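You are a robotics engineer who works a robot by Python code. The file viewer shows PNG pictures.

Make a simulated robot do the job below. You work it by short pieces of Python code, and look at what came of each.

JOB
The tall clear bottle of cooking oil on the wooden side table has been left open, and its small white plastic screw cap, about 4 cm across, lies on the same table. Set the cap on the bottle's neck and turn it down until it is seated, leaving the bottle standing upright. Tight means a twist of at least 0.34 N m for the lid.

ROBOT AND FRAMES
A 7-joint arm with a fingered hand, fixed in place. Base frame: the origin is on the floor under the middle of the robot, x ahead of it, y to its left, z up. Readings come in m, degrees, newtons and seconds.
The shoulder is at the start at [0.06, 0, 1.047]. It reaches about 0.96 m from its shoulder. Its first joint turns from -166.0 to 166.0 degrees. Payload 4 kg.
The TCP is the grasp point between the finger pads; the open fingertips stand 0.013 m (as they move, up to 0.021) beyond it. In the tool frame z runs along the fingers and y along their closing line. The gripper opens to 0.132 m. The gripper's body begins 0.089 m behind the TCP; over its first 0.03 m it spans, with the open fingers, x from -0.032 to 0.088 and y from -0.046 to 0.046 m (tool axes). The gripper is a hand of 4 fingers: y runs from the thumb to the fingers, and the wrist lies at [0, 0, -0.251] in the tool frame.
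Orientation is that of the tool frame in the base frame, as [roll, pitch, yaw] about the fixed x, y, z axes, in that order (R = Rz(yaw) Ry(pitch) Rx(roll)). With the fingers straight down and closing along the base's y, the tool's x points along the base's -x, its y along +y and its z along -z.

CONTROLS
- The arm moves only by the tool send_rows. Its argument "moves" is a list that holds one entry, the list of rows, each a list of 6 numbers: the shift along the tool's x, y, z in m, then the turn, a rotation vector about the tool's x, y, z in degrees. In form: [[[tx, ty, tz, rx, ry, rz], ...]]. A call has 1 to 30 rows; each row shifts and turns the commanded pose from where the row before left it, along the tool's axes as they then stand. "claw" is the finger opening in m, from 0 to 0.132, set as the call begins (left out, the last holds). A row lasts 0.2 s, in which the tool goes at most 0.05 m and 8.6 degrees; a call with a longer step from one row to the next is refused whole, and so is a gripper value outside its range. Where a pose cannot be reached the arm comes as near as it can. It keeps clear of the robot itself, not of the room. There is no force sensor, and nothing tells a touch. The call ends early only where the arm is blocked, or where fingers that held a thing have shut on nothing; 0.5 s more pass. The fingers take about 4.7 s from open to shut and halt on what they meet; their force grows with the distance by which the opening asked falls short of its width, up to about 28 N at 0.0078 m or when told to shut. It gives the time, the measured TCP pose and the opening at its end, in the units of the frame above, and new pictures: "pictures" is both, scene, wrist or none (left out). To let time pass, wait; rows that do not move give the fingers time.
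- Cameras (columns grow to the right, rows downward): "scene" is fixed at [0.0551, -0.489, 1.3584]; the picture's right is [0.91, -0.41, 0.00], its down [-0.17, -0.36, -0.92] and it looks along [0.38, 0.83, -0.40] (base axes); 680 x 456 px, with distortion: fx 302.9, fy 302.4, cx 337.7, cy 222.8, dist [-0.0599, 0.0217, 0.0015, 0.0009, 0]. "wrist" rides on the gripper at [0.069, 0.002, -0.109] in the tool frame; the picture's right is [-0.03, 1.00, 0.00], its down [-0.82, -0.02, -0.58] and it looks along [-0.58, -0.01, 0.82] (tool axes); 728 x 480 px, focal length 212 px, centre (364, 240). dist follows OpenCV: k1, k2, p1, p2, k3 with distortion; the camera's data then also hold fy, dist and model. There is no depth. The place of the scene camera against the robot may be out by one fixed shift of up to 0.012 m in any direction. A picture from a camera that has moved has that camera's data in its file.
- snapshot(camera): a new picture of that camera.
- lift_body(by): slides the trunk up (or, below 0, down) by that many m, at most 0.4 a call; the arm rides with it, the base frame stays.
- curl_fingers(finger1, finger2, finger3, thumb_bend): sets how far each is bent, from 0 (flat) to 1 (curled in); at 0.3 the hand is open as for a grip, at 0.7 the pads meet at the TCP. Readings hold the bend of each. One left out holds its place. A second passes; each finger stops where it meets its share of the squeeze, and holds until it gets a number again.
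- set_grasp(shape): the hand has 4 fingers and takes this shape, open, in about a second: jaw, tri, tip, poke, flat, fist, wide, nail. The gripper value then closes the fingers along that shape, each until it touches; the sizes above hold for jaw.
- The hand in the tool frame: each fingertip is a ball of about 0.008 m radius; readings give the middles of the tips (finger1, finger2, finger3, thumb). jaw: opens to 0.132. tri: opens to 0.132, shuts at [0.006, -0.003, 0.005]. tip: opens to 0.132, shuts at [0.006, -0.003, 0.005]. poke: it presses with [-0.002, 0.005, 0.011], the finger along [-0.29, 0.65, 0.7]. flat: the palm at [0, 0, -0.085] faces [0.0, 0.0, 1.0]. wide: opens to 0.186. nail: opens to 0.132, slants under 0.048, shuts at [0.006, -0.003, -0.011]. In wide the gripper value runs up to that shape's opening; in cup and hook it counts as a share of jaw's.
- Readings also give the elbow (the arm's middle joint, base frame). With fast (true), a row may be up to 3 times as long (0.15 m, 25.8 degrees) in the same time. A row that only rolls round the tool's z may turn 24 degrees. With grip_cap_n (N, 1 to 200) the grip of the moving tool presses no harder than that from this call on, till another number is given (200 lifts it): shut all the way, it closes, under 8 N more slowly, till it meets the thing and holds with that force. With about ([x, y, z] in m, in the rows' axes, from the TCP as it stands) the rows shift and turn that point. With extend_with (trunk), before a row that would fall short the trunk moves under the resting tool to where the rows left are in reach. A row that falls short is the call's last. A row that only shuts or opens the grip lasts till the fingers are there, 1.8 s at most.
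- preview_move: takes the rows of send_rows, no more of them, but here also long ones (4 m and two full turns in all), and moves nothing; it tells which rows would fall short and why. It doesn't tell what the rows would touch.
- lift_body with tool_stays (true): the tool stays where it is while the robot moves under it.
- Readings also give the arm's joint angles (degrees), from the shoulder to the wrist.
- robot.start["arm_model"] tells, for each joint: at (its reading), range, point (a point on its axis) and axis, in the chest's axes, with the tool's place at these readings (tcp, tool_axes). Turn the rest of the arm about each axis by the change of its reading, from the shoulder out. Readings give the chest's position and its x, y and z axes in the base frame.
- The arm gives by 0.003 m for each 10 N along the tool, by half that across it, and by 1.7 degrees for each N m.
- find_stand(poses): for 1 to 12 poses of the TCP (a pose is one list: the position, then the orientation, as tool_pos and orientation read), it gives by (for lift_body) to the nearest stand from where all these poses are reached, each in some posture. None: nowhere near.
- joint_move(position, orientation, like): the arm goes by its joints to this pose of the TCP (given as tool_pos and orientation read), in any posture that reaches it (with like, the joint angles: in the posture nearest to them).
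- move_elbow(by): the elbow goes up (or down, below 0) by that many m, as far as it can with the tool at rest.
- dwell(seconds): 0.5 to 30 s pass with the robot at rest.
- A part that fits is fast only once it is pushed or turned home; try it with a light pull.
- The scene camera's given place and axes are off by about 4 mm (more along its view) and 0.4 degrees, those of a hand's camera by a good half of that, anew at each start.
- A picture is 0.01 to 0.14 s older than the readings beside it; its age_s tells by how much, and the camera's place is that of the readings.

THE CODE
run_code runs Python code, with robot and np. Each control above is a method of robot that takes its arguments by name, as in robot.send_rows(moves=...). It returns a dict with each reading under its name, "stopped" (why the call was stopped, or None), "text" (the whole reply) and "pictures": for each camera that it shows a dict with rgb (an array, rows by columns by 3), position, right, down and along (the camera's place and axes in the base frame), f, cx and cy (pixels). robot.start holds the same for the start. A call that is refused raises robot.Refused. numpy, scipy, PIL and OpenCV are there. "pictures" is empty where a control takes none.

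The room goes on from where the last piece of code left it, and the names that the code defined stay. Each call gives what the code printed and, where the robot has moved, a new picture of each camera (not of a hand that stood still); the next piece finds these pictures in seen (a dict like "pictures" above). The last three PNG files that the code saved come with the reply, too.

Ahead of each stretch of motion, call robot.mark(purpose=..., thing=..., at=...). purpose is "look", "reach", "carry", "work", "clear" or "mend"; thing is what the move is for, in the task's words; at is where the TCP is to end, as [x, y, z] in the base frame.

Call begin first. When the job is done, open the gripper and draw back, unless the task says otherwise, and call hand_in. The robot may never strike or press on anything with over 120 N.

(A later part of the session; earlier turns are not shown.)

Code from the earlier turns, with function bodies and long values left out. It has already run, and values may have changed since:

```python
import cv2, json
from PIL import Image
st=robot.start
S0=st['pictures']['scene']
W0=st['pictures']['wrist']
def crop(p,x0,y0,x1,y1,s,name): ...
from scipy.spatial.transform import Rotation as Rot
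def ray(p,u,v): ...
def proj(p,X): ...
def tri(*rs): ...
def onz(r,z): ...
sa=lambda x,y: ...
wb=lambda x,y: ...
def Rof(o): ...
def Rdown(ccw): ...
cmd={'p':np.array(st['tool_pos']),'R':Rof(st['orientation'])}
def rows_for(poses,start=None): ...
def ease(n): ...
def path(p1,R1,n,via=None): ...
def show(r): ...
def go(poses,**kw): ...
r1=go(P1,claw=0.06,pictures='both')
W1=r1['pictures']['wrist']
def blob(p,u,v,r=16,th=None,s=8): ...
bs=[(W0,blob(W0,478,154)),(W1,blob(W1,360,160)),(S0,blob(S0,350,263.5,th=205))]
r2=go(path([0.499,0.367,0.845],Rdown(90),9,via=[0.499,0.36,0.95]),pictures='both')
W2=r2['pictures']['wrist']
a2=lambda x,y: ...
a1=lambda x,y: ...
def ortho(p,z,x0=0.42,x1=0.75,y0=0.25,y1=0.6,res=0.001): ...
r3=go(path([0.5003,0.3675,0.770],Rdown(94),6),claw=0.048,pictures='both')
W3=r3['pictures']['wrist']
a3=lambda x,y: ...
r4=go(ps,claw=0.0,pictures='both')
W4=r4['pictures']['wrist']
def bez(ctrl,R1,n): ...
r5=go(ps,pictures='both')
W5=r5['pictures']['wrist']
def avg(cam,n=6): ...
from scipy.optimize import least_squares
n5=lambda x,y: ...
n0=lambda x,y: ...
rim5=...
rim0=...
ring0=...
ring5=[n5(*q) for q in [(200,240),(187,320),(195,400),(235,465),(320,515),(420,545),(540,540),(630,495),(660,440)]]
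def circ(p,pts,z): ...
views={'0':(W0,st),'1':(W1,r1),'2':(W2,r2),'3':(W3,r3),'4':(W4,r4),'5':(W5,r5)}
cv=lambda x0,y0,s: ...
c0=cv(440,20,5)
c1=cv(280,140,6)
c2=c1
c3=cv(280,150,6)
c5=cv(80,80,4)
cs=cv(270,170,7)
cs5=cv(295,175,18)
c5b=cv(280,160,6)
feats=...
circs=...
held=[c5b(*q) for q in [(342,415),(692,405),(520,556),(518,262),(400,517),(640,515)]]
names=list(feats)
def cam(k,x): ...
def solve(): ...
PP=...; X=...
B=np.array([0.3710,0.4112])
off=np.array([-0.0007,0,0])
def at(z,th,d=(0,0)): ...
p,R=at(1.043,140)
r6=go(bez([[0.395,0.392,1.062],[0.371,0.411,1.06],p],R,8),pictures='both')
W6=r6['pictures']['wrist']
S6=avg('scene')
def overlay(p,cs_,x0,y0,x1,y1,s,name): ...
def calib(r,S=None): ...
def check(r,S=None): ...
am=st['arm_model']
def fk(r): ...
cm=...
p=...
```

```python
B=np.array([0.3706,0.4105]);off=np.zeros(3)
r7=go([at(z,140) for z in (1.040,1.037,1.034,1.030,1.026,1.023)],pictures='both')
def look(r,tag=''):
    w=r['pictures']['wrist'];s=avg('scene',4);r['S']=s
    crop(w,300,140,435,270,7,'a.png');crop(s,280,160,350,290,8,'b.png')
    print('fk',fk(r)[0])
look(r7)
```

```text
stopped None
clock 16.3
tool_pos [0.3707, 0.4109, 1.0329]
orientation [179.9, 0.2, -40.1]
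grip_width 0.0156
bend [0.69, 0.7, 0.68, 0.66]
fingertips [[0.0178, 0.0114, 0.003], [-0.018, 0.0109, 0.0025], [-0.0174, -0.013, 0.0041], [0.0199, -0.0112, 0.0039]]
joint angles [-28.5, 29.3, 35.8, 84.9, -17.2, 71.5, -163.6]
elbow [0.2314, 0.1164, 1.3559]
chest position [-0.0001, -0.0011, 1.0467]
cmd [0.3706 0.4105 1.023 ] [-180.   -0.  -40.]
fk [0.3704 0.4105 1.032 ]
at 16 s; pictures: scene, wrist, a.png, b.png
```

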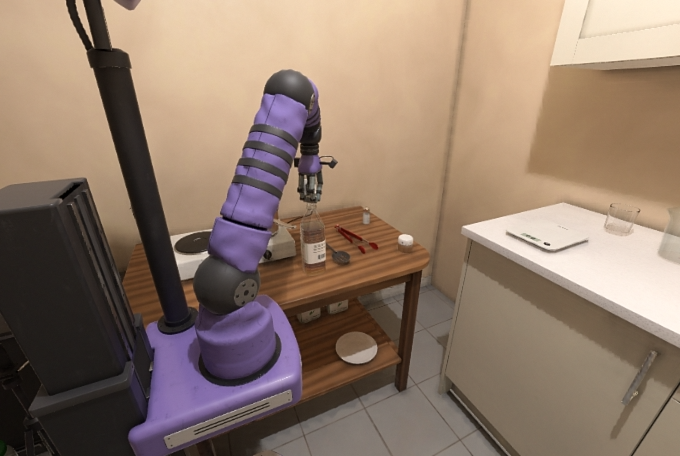

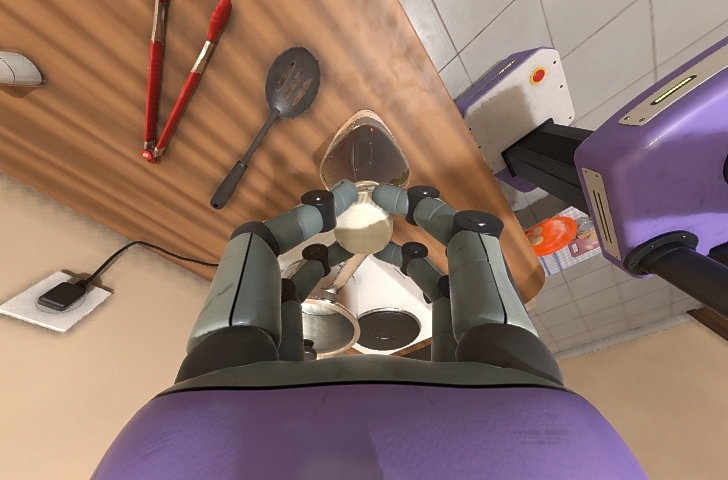

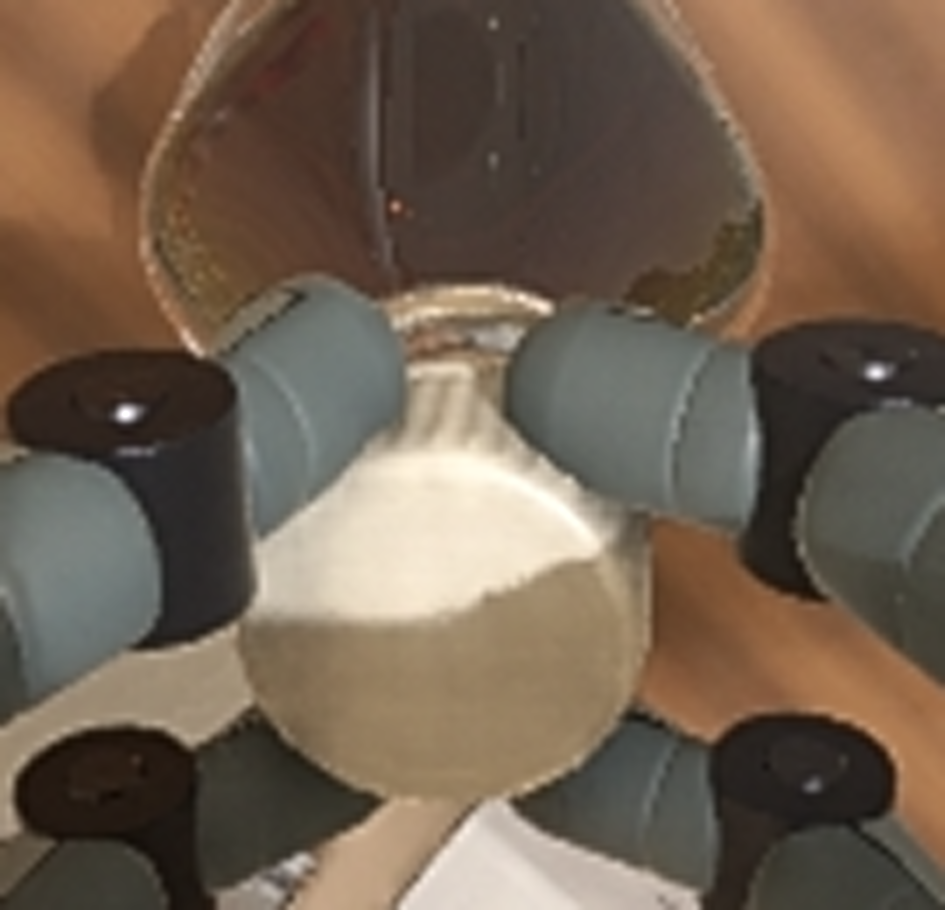

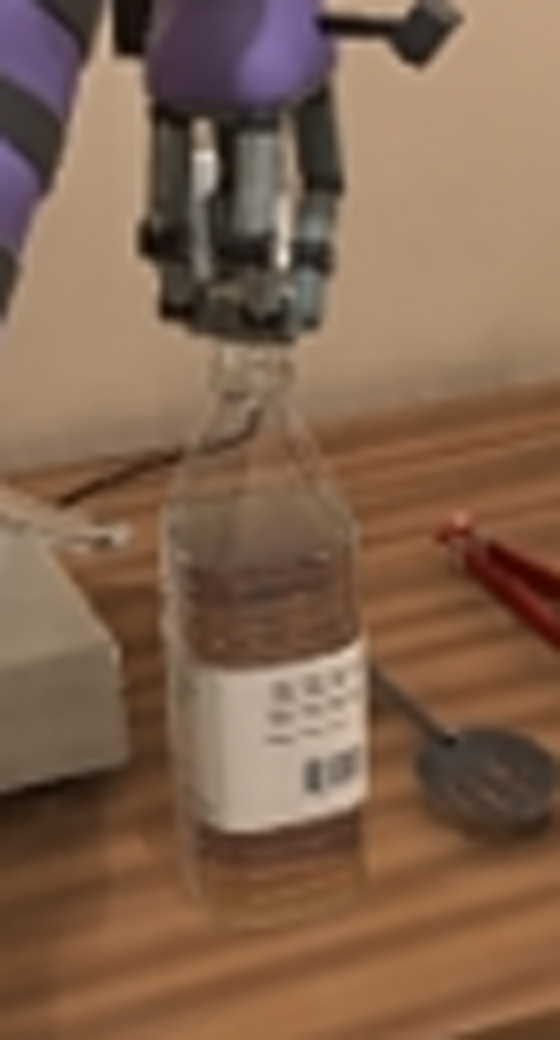

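```python
W7=avg('wrist',4)
crop(W7,328,168,404,260,12,'a.png');crop(W6,328,168,404,260,12,'b.png')
print(W7['position'],W7['along'],W7['right'],W6['position'],W6['along'],W6['right'])
```

```text
[0.4222 0.3654 1.1407] [-0.4351  0.3864 -0.8132] [-0.6637 -0.748  -0.0003] [0.4234 0.3671 1.1517] [-0.4339  0.3806 -0.8166] [-0.6629 -0.7487  0.0033]
at 16 s; pictures: a.png, b.png
```

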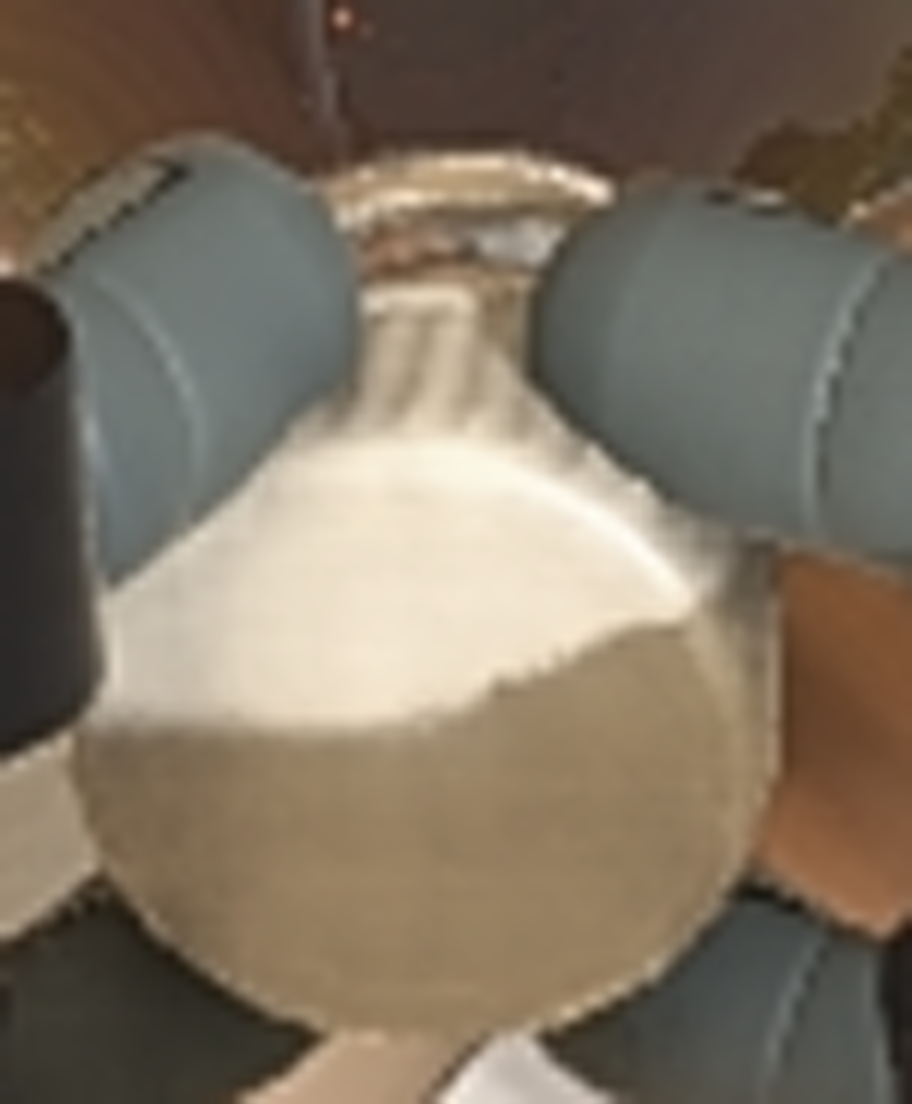

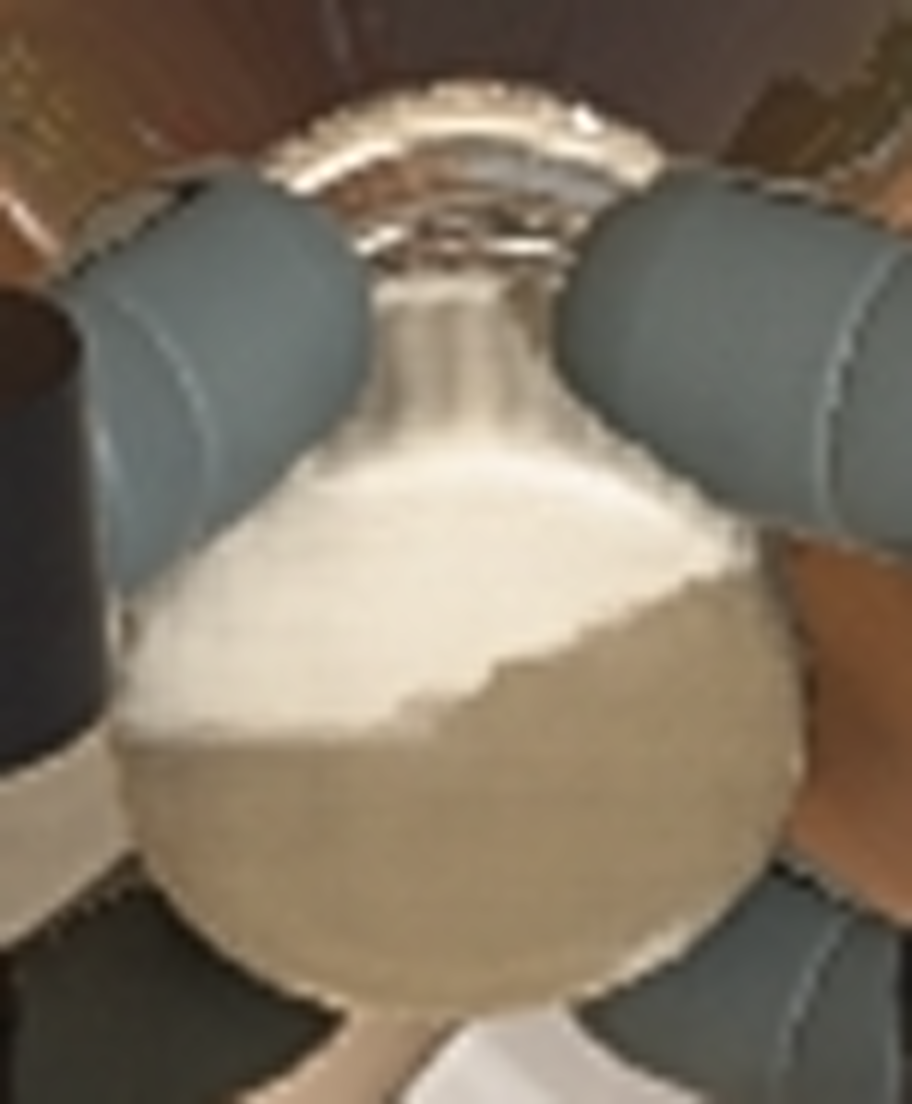

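```python
xh=Rdown(140).apply([1,0,0])[:2];yh=Rdown(140).apply([0,1,0])[:2]
robot.mark(purpose='mend',thing='white plastic screw cap',at=[0.3696,0.4093,1.034])
r8=go([at(1.029,140),at(1.034,140,yh*0.0005),at(1.034,140,yh*0.0016)],pictures='both')
def look(r):
    w=avg('wrist',3);s=avg('scene',4);r['S']=s;r['W']=w
    crop(w,328,168,404,260,12,'a.png');crop(s,280,160,350,290,8,'b.png')
    print('fk',fk(r)[0],'cam-based',w['position']-cmd['R'].apply([.0678,.0015,-.1092]))
look(r8)
```

```text
stopped None
clock 17.2
tool_pos [0.3693, 0.4097, 1.0345]
orientation [179.9, 0.0, -40.1]
grip_width 0.0154
bend [0.69, 0.69, 0.68, 0.66]
fingertips [[0.0178, 0.0114, 0.003], [-0.0177, 0.0106, 0.0029], [-0.0174, -0.013, 0.0041], [0.0199, -0.0118, 0.0039]]
joint angles [-28.5, 28.9, 35.9, 84.9, -17.3, 71.9, -163.5]
elbow [0.2315, 0.1182, 1.3522]
chest position [0.0001, 0.0002, 1.0462]
cmd [0.3696 0.4093 1.034 ] [-180.   -0.  -40.]
fk [0.3697 0.4106 1.035 ] cam-based [0.3717 0.4101 1.0327]
at 17 s; pictures: scene, wrist, a.png, b.png
```

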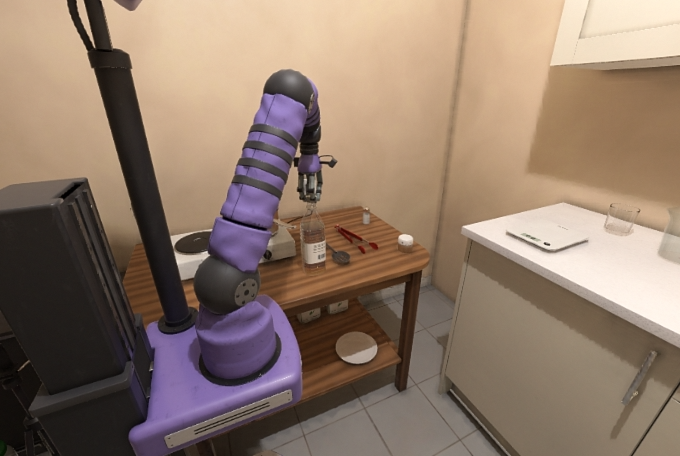

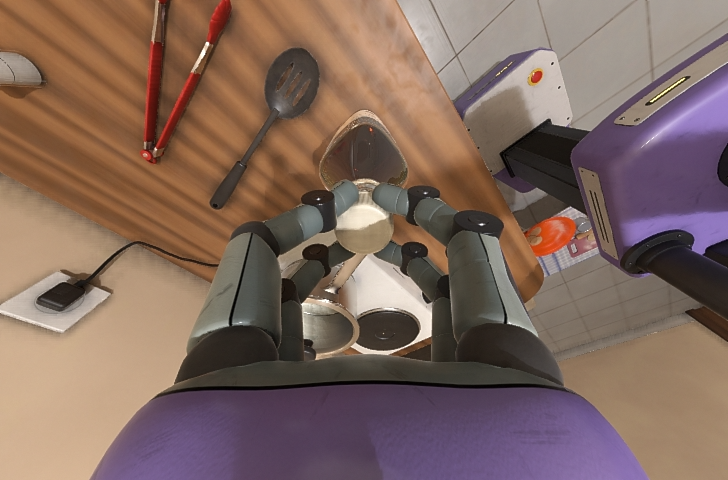

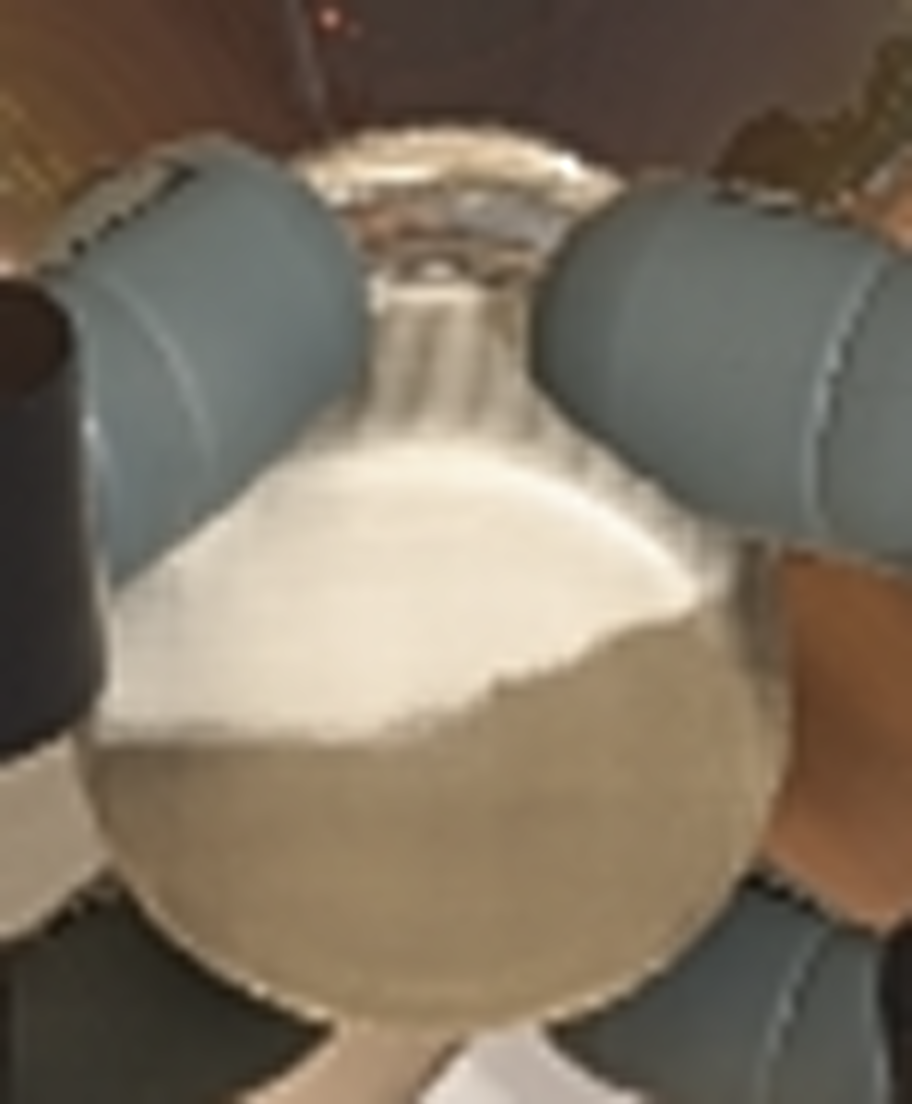

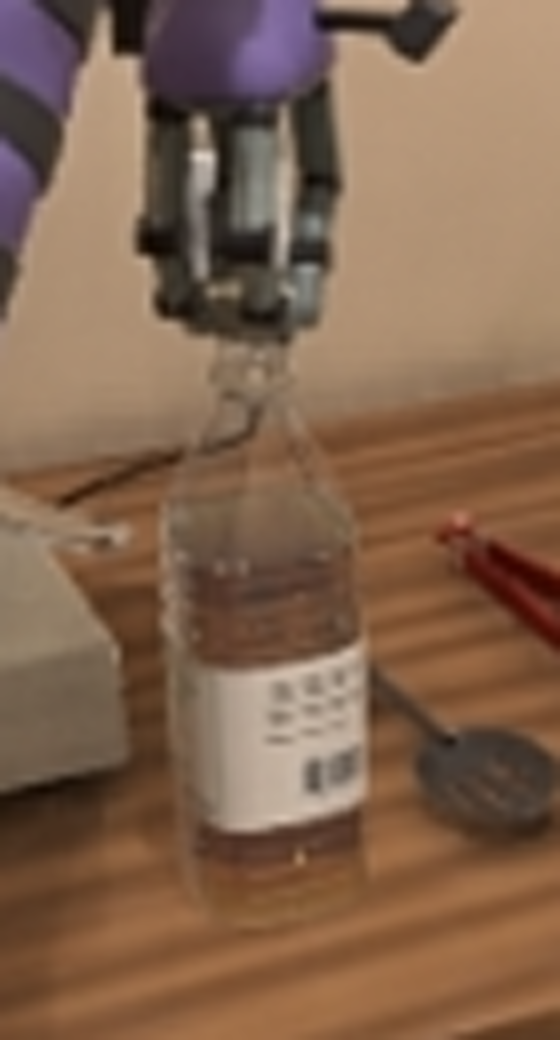

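```python
from scipy.ndimage import map_coordinates
al=np.array([-.5772,-.0140,.8165]);al/=np.linalg.norm(al);ri=np.array([-.026,.9997,-.0015]);ri-=al*(ri@al);ri/=np.linalg.norm(ri)
CT=dict(position=np.array([.0678,.0015,-.1092]),along=al,right=ri,down=np.cross(al,ri),f=211.6,cx=363.5,cy=239.5)
cz=cv(328,168,12)
def ringfit(w,ztcp,u0,u1,v0,v1):
    g=w['rgb'].astype(float).mean(2);pts=[]
    for u in range(u0,u1+1):
        c=g[v0:v1,u];i=np.argmax(c>125)
        if i>0: pts.append((u,v0+i-1+(125-c[i-1])/(c[i]-c[i-1])))
    P=np.array([onz(ray(CT,*q),ztcp-0.999)[:2] for q in pts])
    f=least_squares(lambda c:np.linalg.norm(P-c,axis=1)-.0183,[0,0],x_scale=1e-3)
    return f.x*1000,np.std(f.fun)*1000
print(ringfit(W6,1.043,352,381,168,186),ringfit(W7,1.0315,357,377,174,190),ringfit(r8['W'],1.034,355,377,172,188))
def capfit(top,hl):
    P=np.array([onz(ray(CT,*cz(*q)),-.0037)[:2] for q in top])
    f=least_squares(lambda c:np.linalg.norm(P-c[:2],axis=1)-c[2],[0,0,.017],x_scale=1e-3)
    return f.x*1000,[onz(ray(CT,*cz(*q)),.0148)*1000 for q in hl]
print(capfit([(112,730),(135,850),(230,960),(340,1008),(460,1020),(570,1003),(690,945),(780,850),(808,720),(465,440)],[(450,277)]))
print(capfit([(76,750),(108,865),(220,980),(335,1022),(440,1030),(550,1015),(680,950),(755,860),(790,740),(430,440)],[(440,283),(778,560)]))
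```

```text
(array([-1.151 ,  2.4382]), np.float64(0.21266809153456848)) (array([-1.1063,  2.3353]), np.float64(0.11512399131900396)) (array([-0.529 ,  0.7614]), np.float64(0.1148271819073245))
(array([-0.1216,  1.1011, 17.1227]), [array([17.0626,  1.2643, 14.8   ])])
(array([-0.4322, -0.1898, 17.4983]), [array([16.7512,  0.7425, 14.8   ]), array([ 0.1535, 18.9863, 14.8   ])])
at 17 s; pictures: none, as the robot has not moved
```

```python
B=np.array([0.3696,0.4093])-xh*0.0003-yh*0.0003
def at2(z,th,tilt,d=(0,0)):
    R0=Rdown(th);R=R0*Rot.from_euler('x',tilt,degrees=True);b=np.array([0,0,0.0143])
    return np.array([B[0]+d[0],B[1]+d[1],z])+R0.apply(b)-R.apply(b),R
robot.mark(purpose='carry',thing='white plastic screw cap',at=[0.369,0.409,1.023])
r9=go([at2(1.0328,140,0.5),at2(1.0316,140,1.5),at2(1.0304,140,2.7),at2(1.0292,140,3.8),at2(1.028,140,4.5)],pictures='both')
look(r9)
```

```text
stopped None
clock 18.5
tool_pos [0.3688, 0.4081, 1.0283]
orientation [-175.4, -0.1, -40.1]
grip_width 0.0154
bend [0.69, 0.69, 0.68, 0.66]
fingertips [[0.0178, 0.0114, 0.003], [-0.0177, 0.0106, 0.0029], [-0.0174, -0.013, 0.0041], [0.0199, -0.0118, 0.0039]]
joint angles [-26.8, 25.7, 36.3, 91.1, -17.5, 64.1, -163.0]
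elbow [0.2167, 0.1039, 1.3675]
chest position [0.0003, 0.0002, 1.0464]
cmd [0.3688 0.4089 1.028 ] [-175.5    0.   -40. ]
fk [0.3689 0.4092 1.0285] cam-based [0.3709 0.4082 1.0275]
at 18 s; pictures: scene, wrist, a.png, b.png
```

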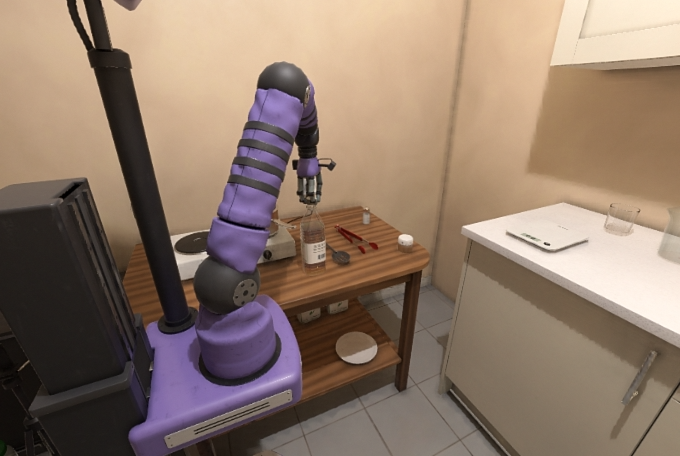

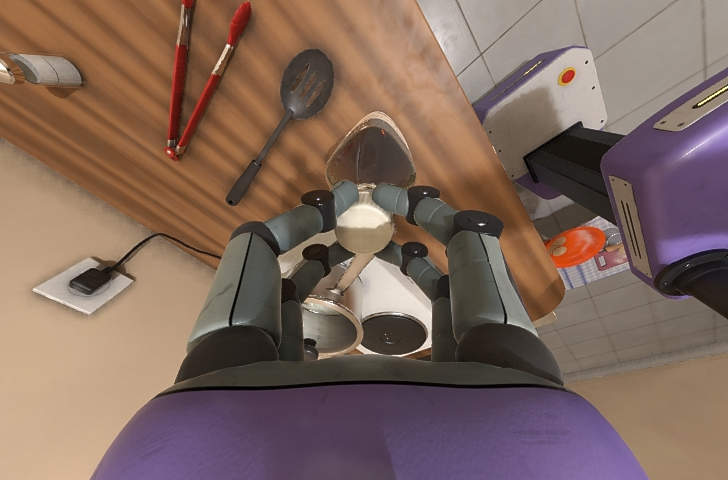

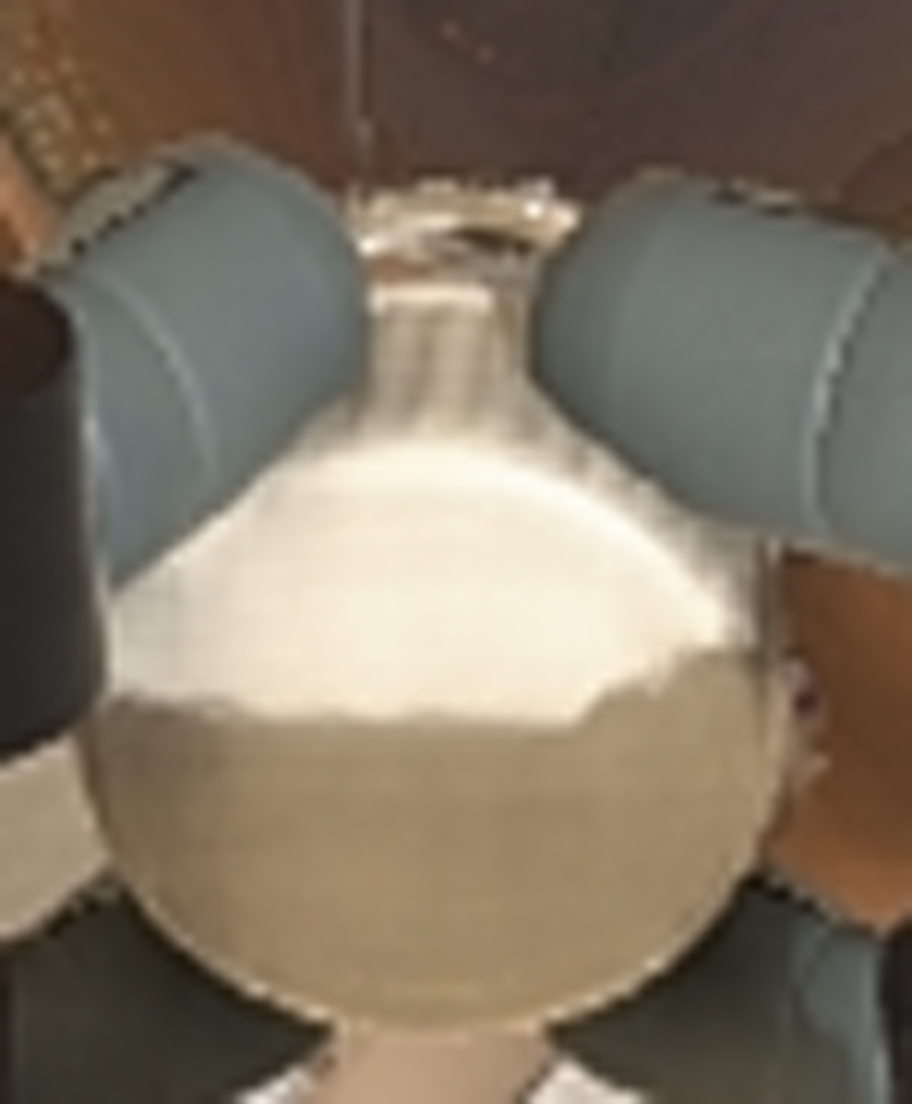

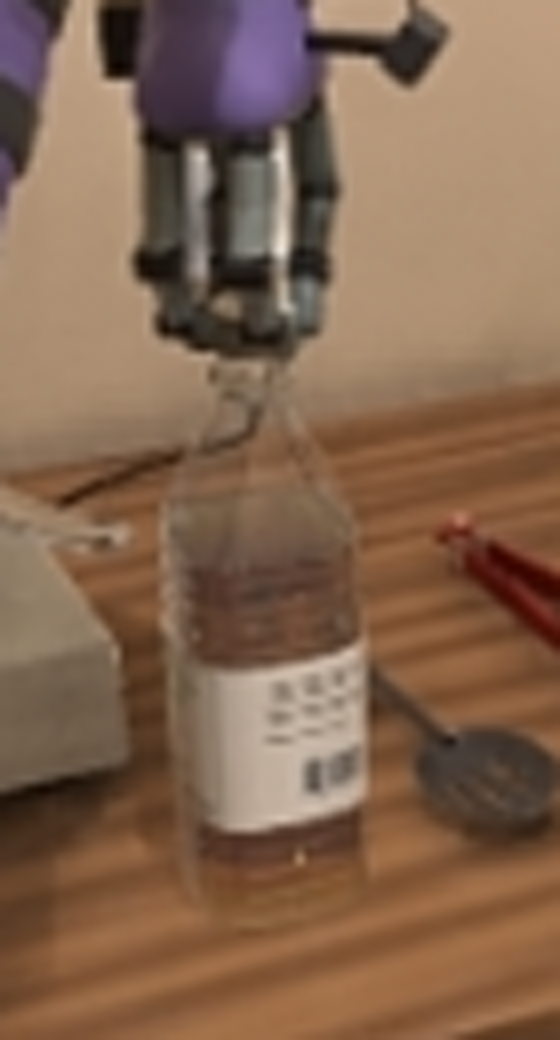

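```python
r10=go([at2(z,140,4.5) for z in (1.026,1.024,1.022,1.0205)],pictures='both')
look(r10)
```

```text
stopped None
clock 19.4
tool_pos [0.3687, 0.4091, 1.0219]
orientation [-175.3, -0.2, -40.0]
grip_width 0.0151
bend [0.69, 0.69, 0.67, 0.66]
fingertips [[0.0178, 0.0114, 0.003], [-0.0182, 0.0119, 0.0024], [-0.0174, -0.013, 0.0041], [0.0199, -0.0118, 0.0039]]
joint angles [-27.0, 26.0, 36.1, 91.6, -17.9, 63.4, -162.7]
elbow [0.218, 0.1051, 1.3663]
chest position [-0.0, 0.0001, 1.0465]
cmd [0.3688 0.4089 1.0205] [-175.5    0.   -40. ]
fk [0.3689 0.4091 1.0232] cam-based [0.368  0.4097 1.023 ]
at 19 s; pictures: scene, wrist, a.png, b.png
```

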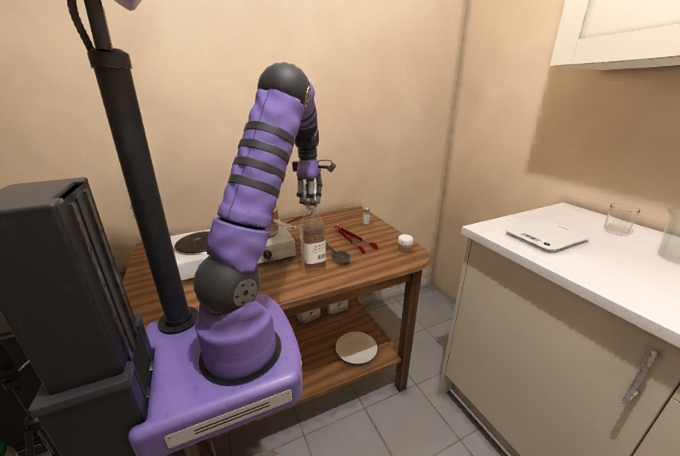

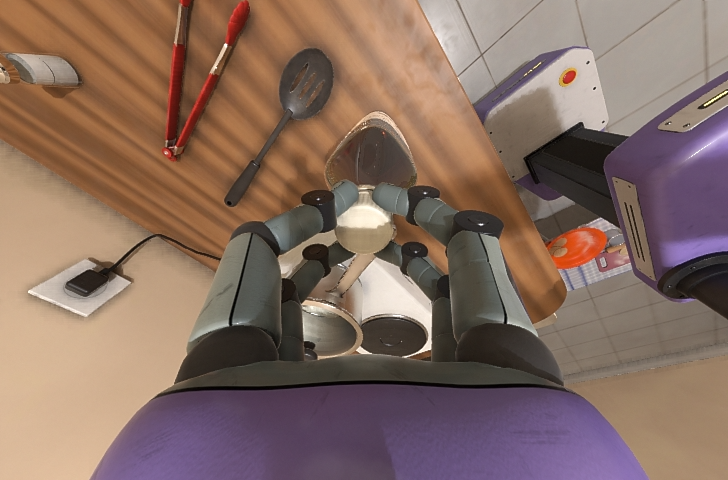

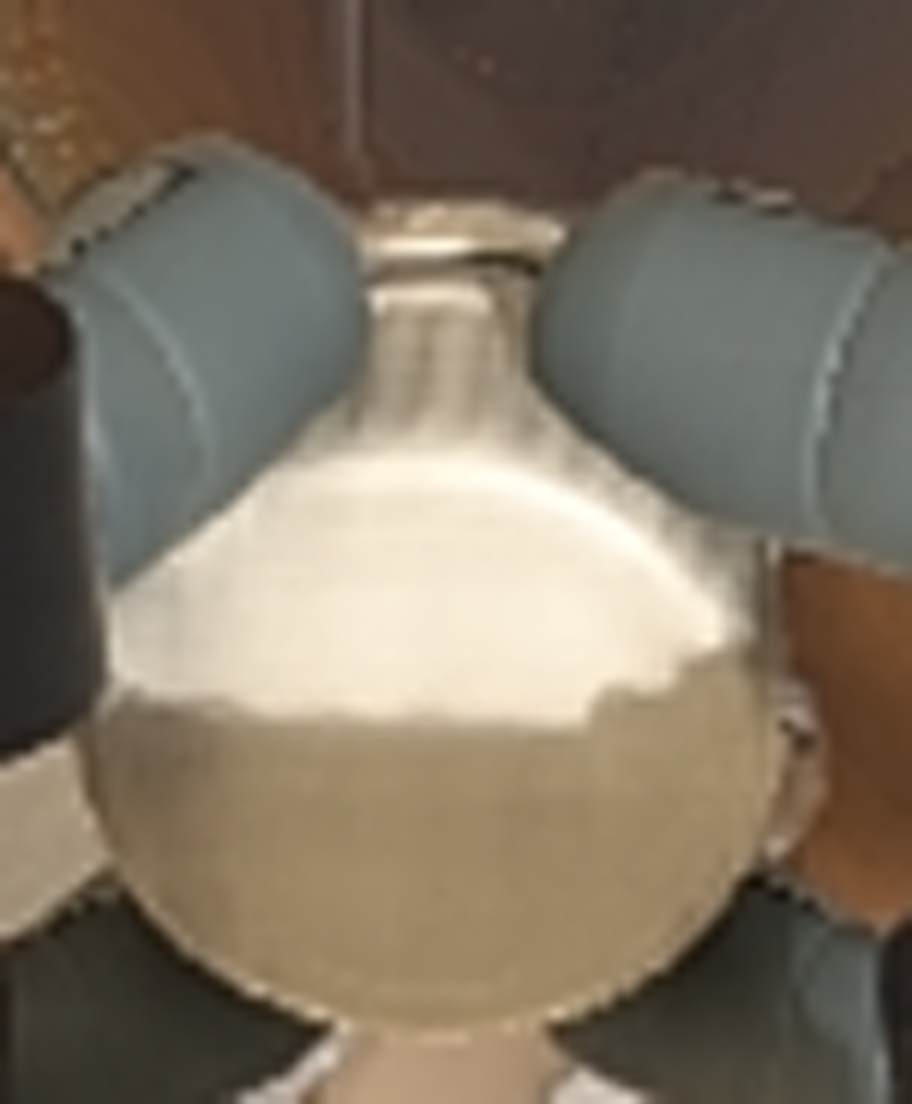

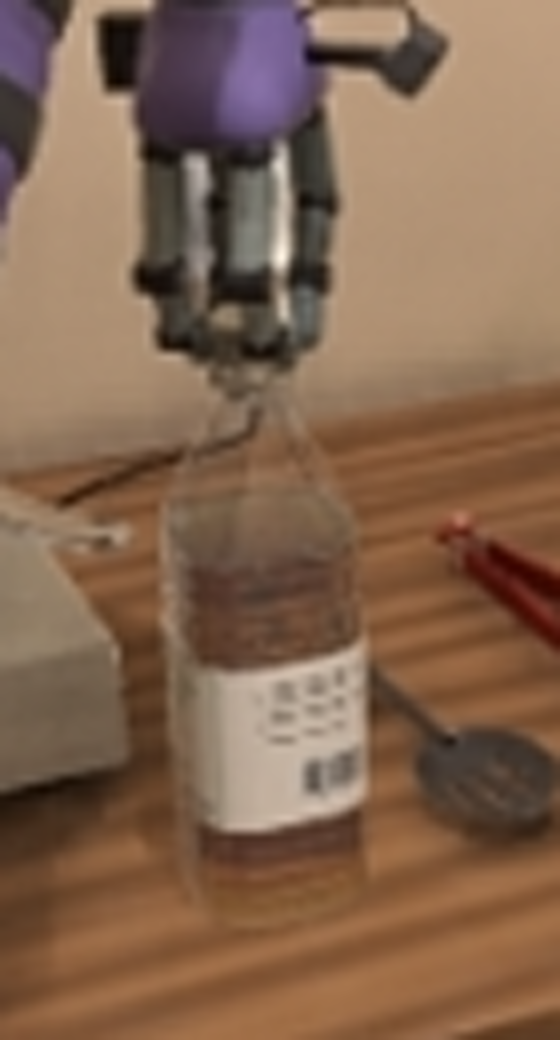

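```python
bb=np.array([0.0002,0.00045,0.0143])
AX=(cmd['p']+cmd['R'].apply(bb))[:2];print(AX)
def at3(z,th,tilt):
    R=Rdown(th)*Rot.from_euler('x',tilt,degrees=True)
    return np.array([AX[0],AX[1],z-0.0143])-R.apply(bb),R
robot.mark(purpose='work',thing='white plastic screw cap',at=[0.370,0.409,1.019])
n=18
r11=go([at3(1.0205-0.002*s,140-150*s,4.5) for s in np.arange(1,n+1)/n],pictures='both')
look(r11)
```

```text
[0.3694 0.4093]
stopped None
clock 23.4
tool_pos [0.3703, 0.4096, 1.0205]
orientation [-175.8, -0.1, 170.1]
grip_width 0.015
bend [0.69, 0.69, 0.67, 0.66]
fingertips [[0.0178, 0.0114, 0.003], [-0.0175, 0.0111, 0.0035], [-0.0174, -0.013, 0.0041], [0.0208, -0.0112, 0.004]]
joint angles [-51.0, 28.5, 4.3, 82.2, -4.0, 73.3, -24.0]
elbow [0.1898, 0.1616, 1.3535]
chest position [-0.0001, 0.0, 1.0465]
cmd [0.3697 0.4099 1.0185] [-175.5    0.   170. ]
fk [0.3694 0.411  1.0219] cam-based [0.3682 0.4102 1.0215]
at 23 s; pictures: scene, wrist, a.png, b.png
```

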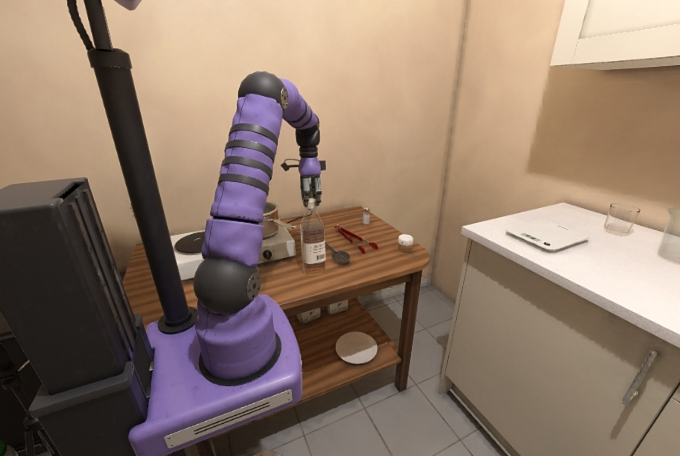

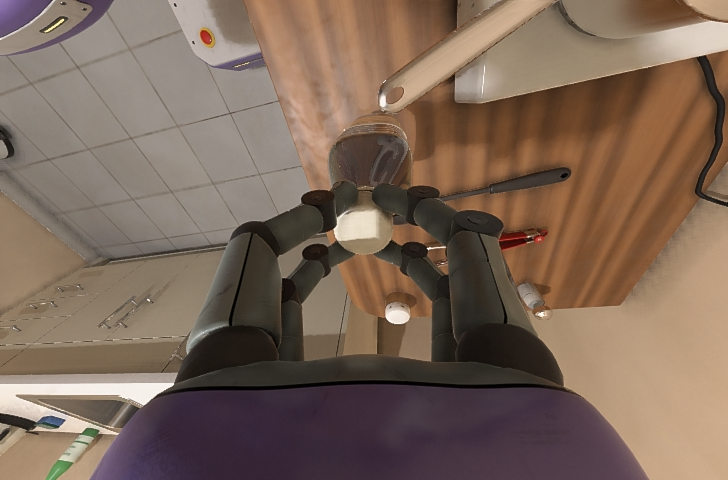

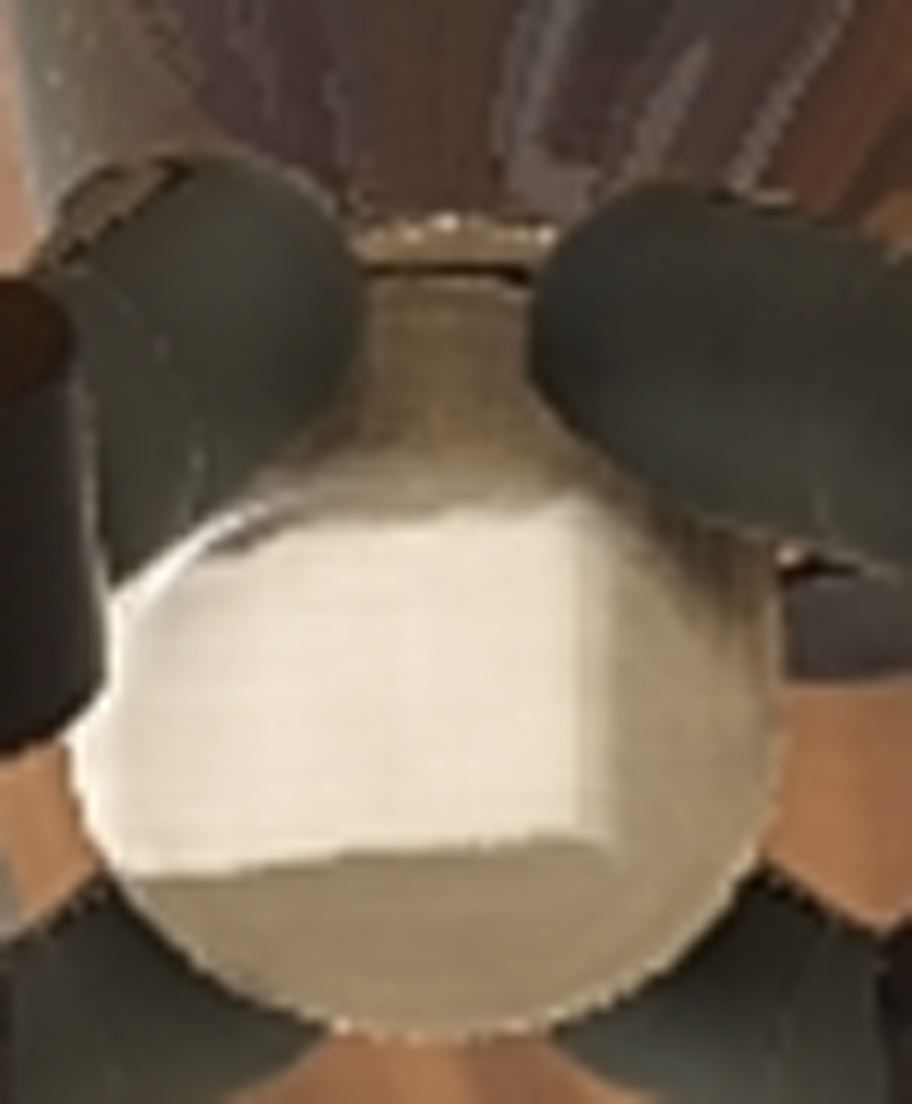

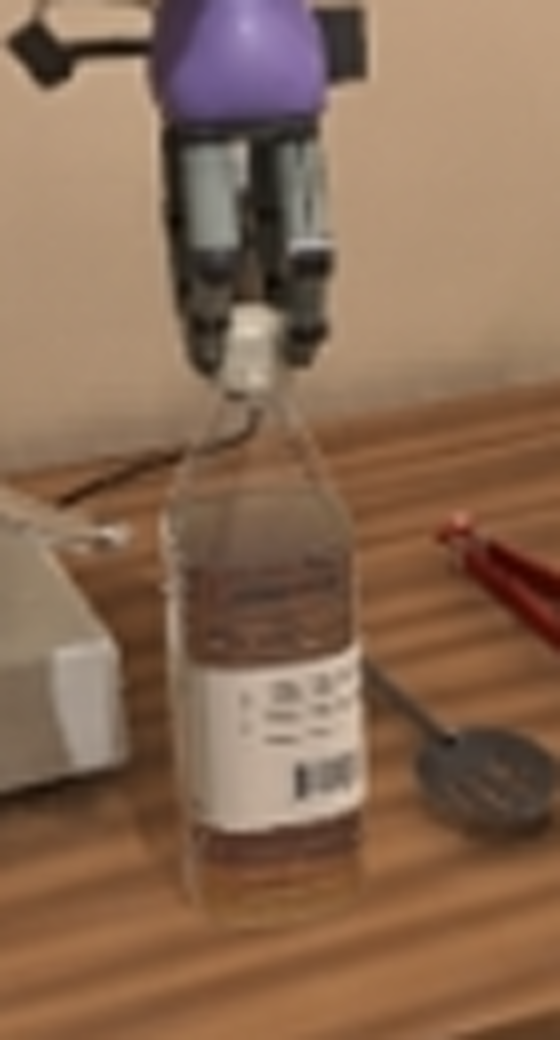

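```python
n=15
r12=go([at3(1.0185-0.001*s-0.0055*min(1,s*4),-10-122*s,4.5) for s in np.arange(1,n+1)/n],pictures='both')
look(r12)
def strip(rs):
    ims=[cv2.resize(r['S']['rgb'][190:282,296:334],None,fx=8,fy=8,interpolation=cv2.INTER_CUBIC) for r in rs]
    Image.fromarray(np.hstack(ims)).save('b.png')
strip([r10,r11,r12])
```

```text
stopped None
clock 26.9
tool_pos [0.3696, 0.4091, 1.0204]
orientation [-175.6, -0.7, 48.5]
grip_width 0.0151
bend [0.69, 0.7, 0.67, 0.66]
fingertips [[0.018, 0.0108, 0.0026], [-0.0182, 0.0102, 0.0019], [-0.0177, -0.0146, 0.0031], [0.0208, -0.0112, 0.004]]
joint angles [-64.5, 26.4, -19.4, 87.7, 14.1, 67.4, 82.9]
elbow [0.1558, 0.1705, 1.3607]
chest position [-0.0012, -0.0011, 1.0462]
cmd [0.3698 0.4087 1.012 ] [-175.5    0.    48. ]
fk [0.369  0.4093 1.0189] cam-based [0.3701 0.4106 1.0199]
at 27 s; pictures: scene, wrist, a.png, b.png
```

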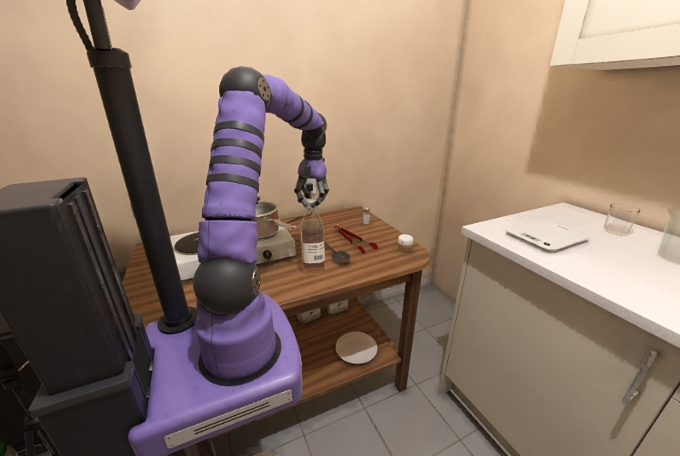

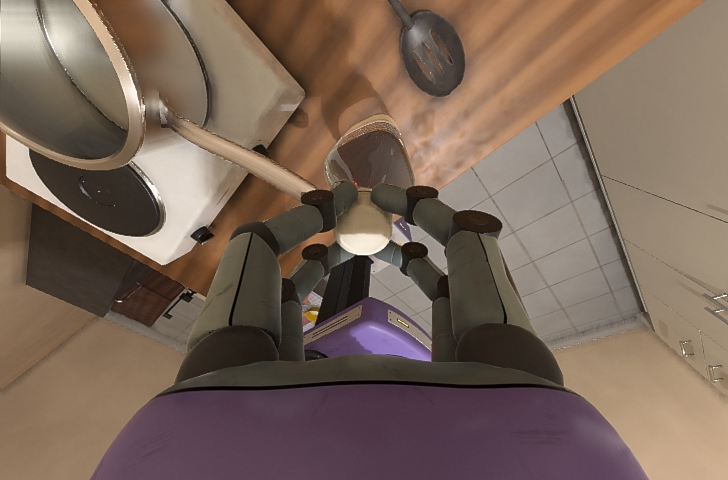

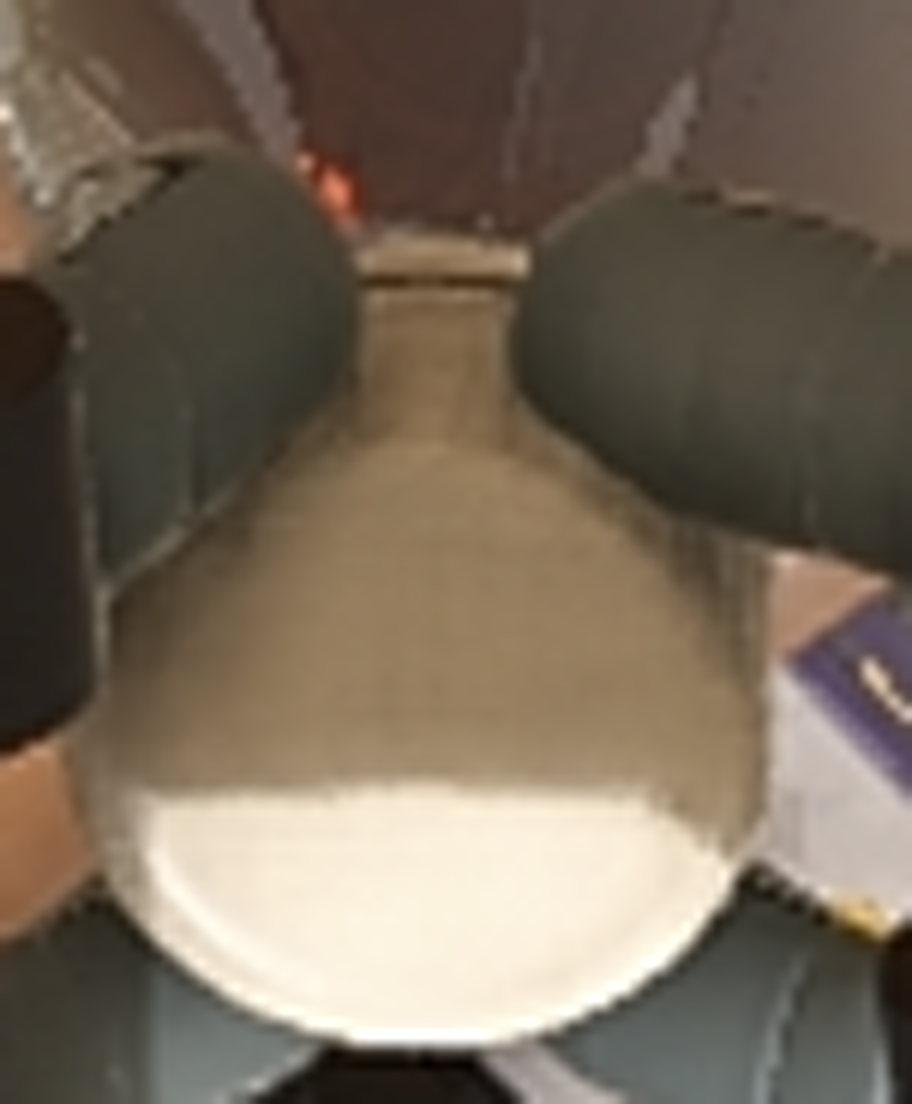

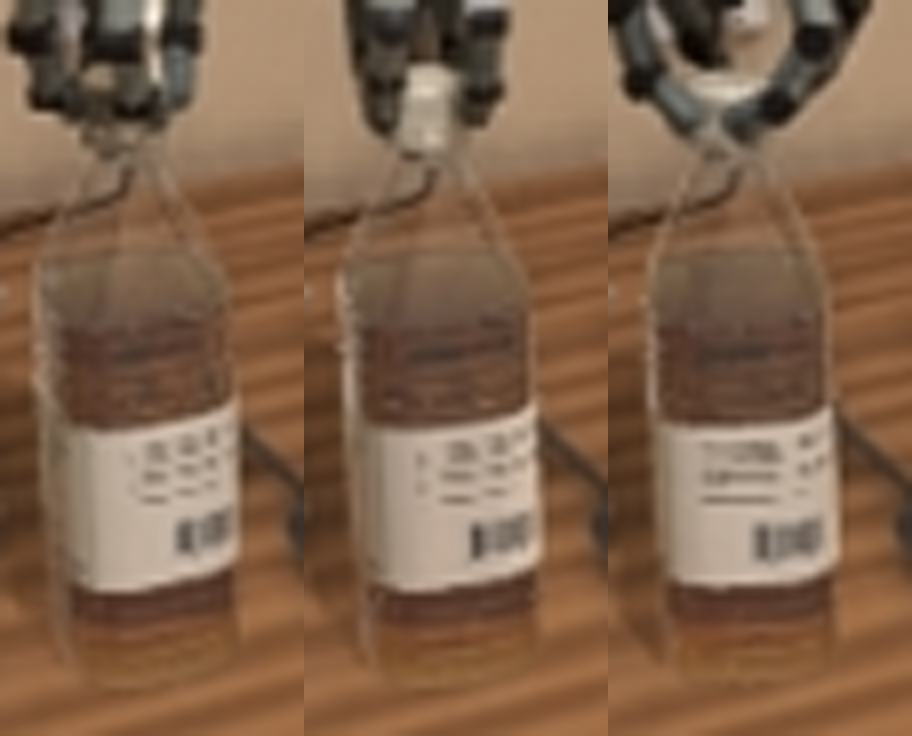

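```python
Mc=np.stack([CT['right'],CT['down'],CT['along']],1)
def lag(r,R):
    w=r['pictures']['wrist'];Rc=Rot.from_matrix(np.stack([w['right'],w['down'],w['along']],1)@Mc.T)
    return [np.round((Q*R.inv()).as_rotvec(degrees=True),2) for Q in (Rof(r['orientation']),Rc,fk(r)[1])]
for r,R in [(r1,Rdown(90)),(r2,Rdown(90)),(r3,Rdown(94)),(r5,Rdown(125)),(r6,Rdown(140)),(r7,Rdown(140)),(r8,Rdown(140)),(r9,at3(1,140,4.5)[1]),(r10,at3(1,140,4.5)[1]),(r11,at3(1,-10,4.5)[1]),(r12,cmd['R'])]: print(*lag(r,R))
Sc=cam('s',X)
def barcode(S):
    g=S['rgb'][253:262,303:328].astype(float).mean((0,2));return np.round(g).astype(int)
for r in (r9,r10,r11,r12): print(barcode(r['S']))
Image.fromarray(np.vstack([np.hstack([ortho(r['W'],z,0.31,0.43,0.35,0.47,0.0003) for r in (r10,r11,r12)]) for z in (0.748,0.93)])).save('a.png')
```

```text
[-0.2  0.1  0.1] [-0.23  0.02  0.13] [-0.24 -0.05  0.08]
[ 0.1 -0.  -0.1] [ 0.1  -0.1   0.01] [ 0.06 -0.01  0.04]
[-0.12  0.29 -0.1 ] [-0.09  0.15 -0.03] [-0.15  0.27 -0.08]
[-0.19 -0.25  0.  ] [ 0.12 -0.25 -0.02] [-0.1  -0.26 -0.03]
[-0.15  0.13 -0.2 ] [-0.09  0.06 -0.02] [-0.17  0.09 -0.02]
[ 0.05  0.22 -0.1 ] [ 0.28  0.18 -0.08] [ 0.12  0.33 -0.1 ]
[-0.08  0.06 -0.1 ] [-0.12  0.07 -0.05] [-0.05  0.08 -0.08]
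[ 0.01 -0.14 -0.1 ] [ 0.11 -0.15 -0.07] [ 0.05 -0.09 -0.09]
[ 0.02 -0.28  0.  ] [-0.09 -0.31  0.  ] [-0.07 -0.22 -0.08]
[0.31 0.05 0.1 ] [0.15 0.06 0.14] [0.24 0.   0.13]
[ 0.46 -0.54  0.5 ] [ 0.49 -0.44  0.67] [ 0.42 -0.38  0.64]
[ 86  95 107 120 127 148 157 163 168 174 176 177 178 182 177 150 137 157
 150 139 131 130 128  94  92]
[ 91 103 116 129 136 156 165 169 172 175 177 177 178 180 176 150 140 157
 153 142 130 133 129  94  92]
[ 98 107 113 131 147 154 159 165 169 172 173 172 171 162 126 144 157 150
 150 147 145 153 135  93  92]
[111 135 150 156 163 169 172 174 174 177 174 151 134 153 149 152 150 142
 144 150 162 146  95  95  94]
at 27 s; pictures: a.png
```

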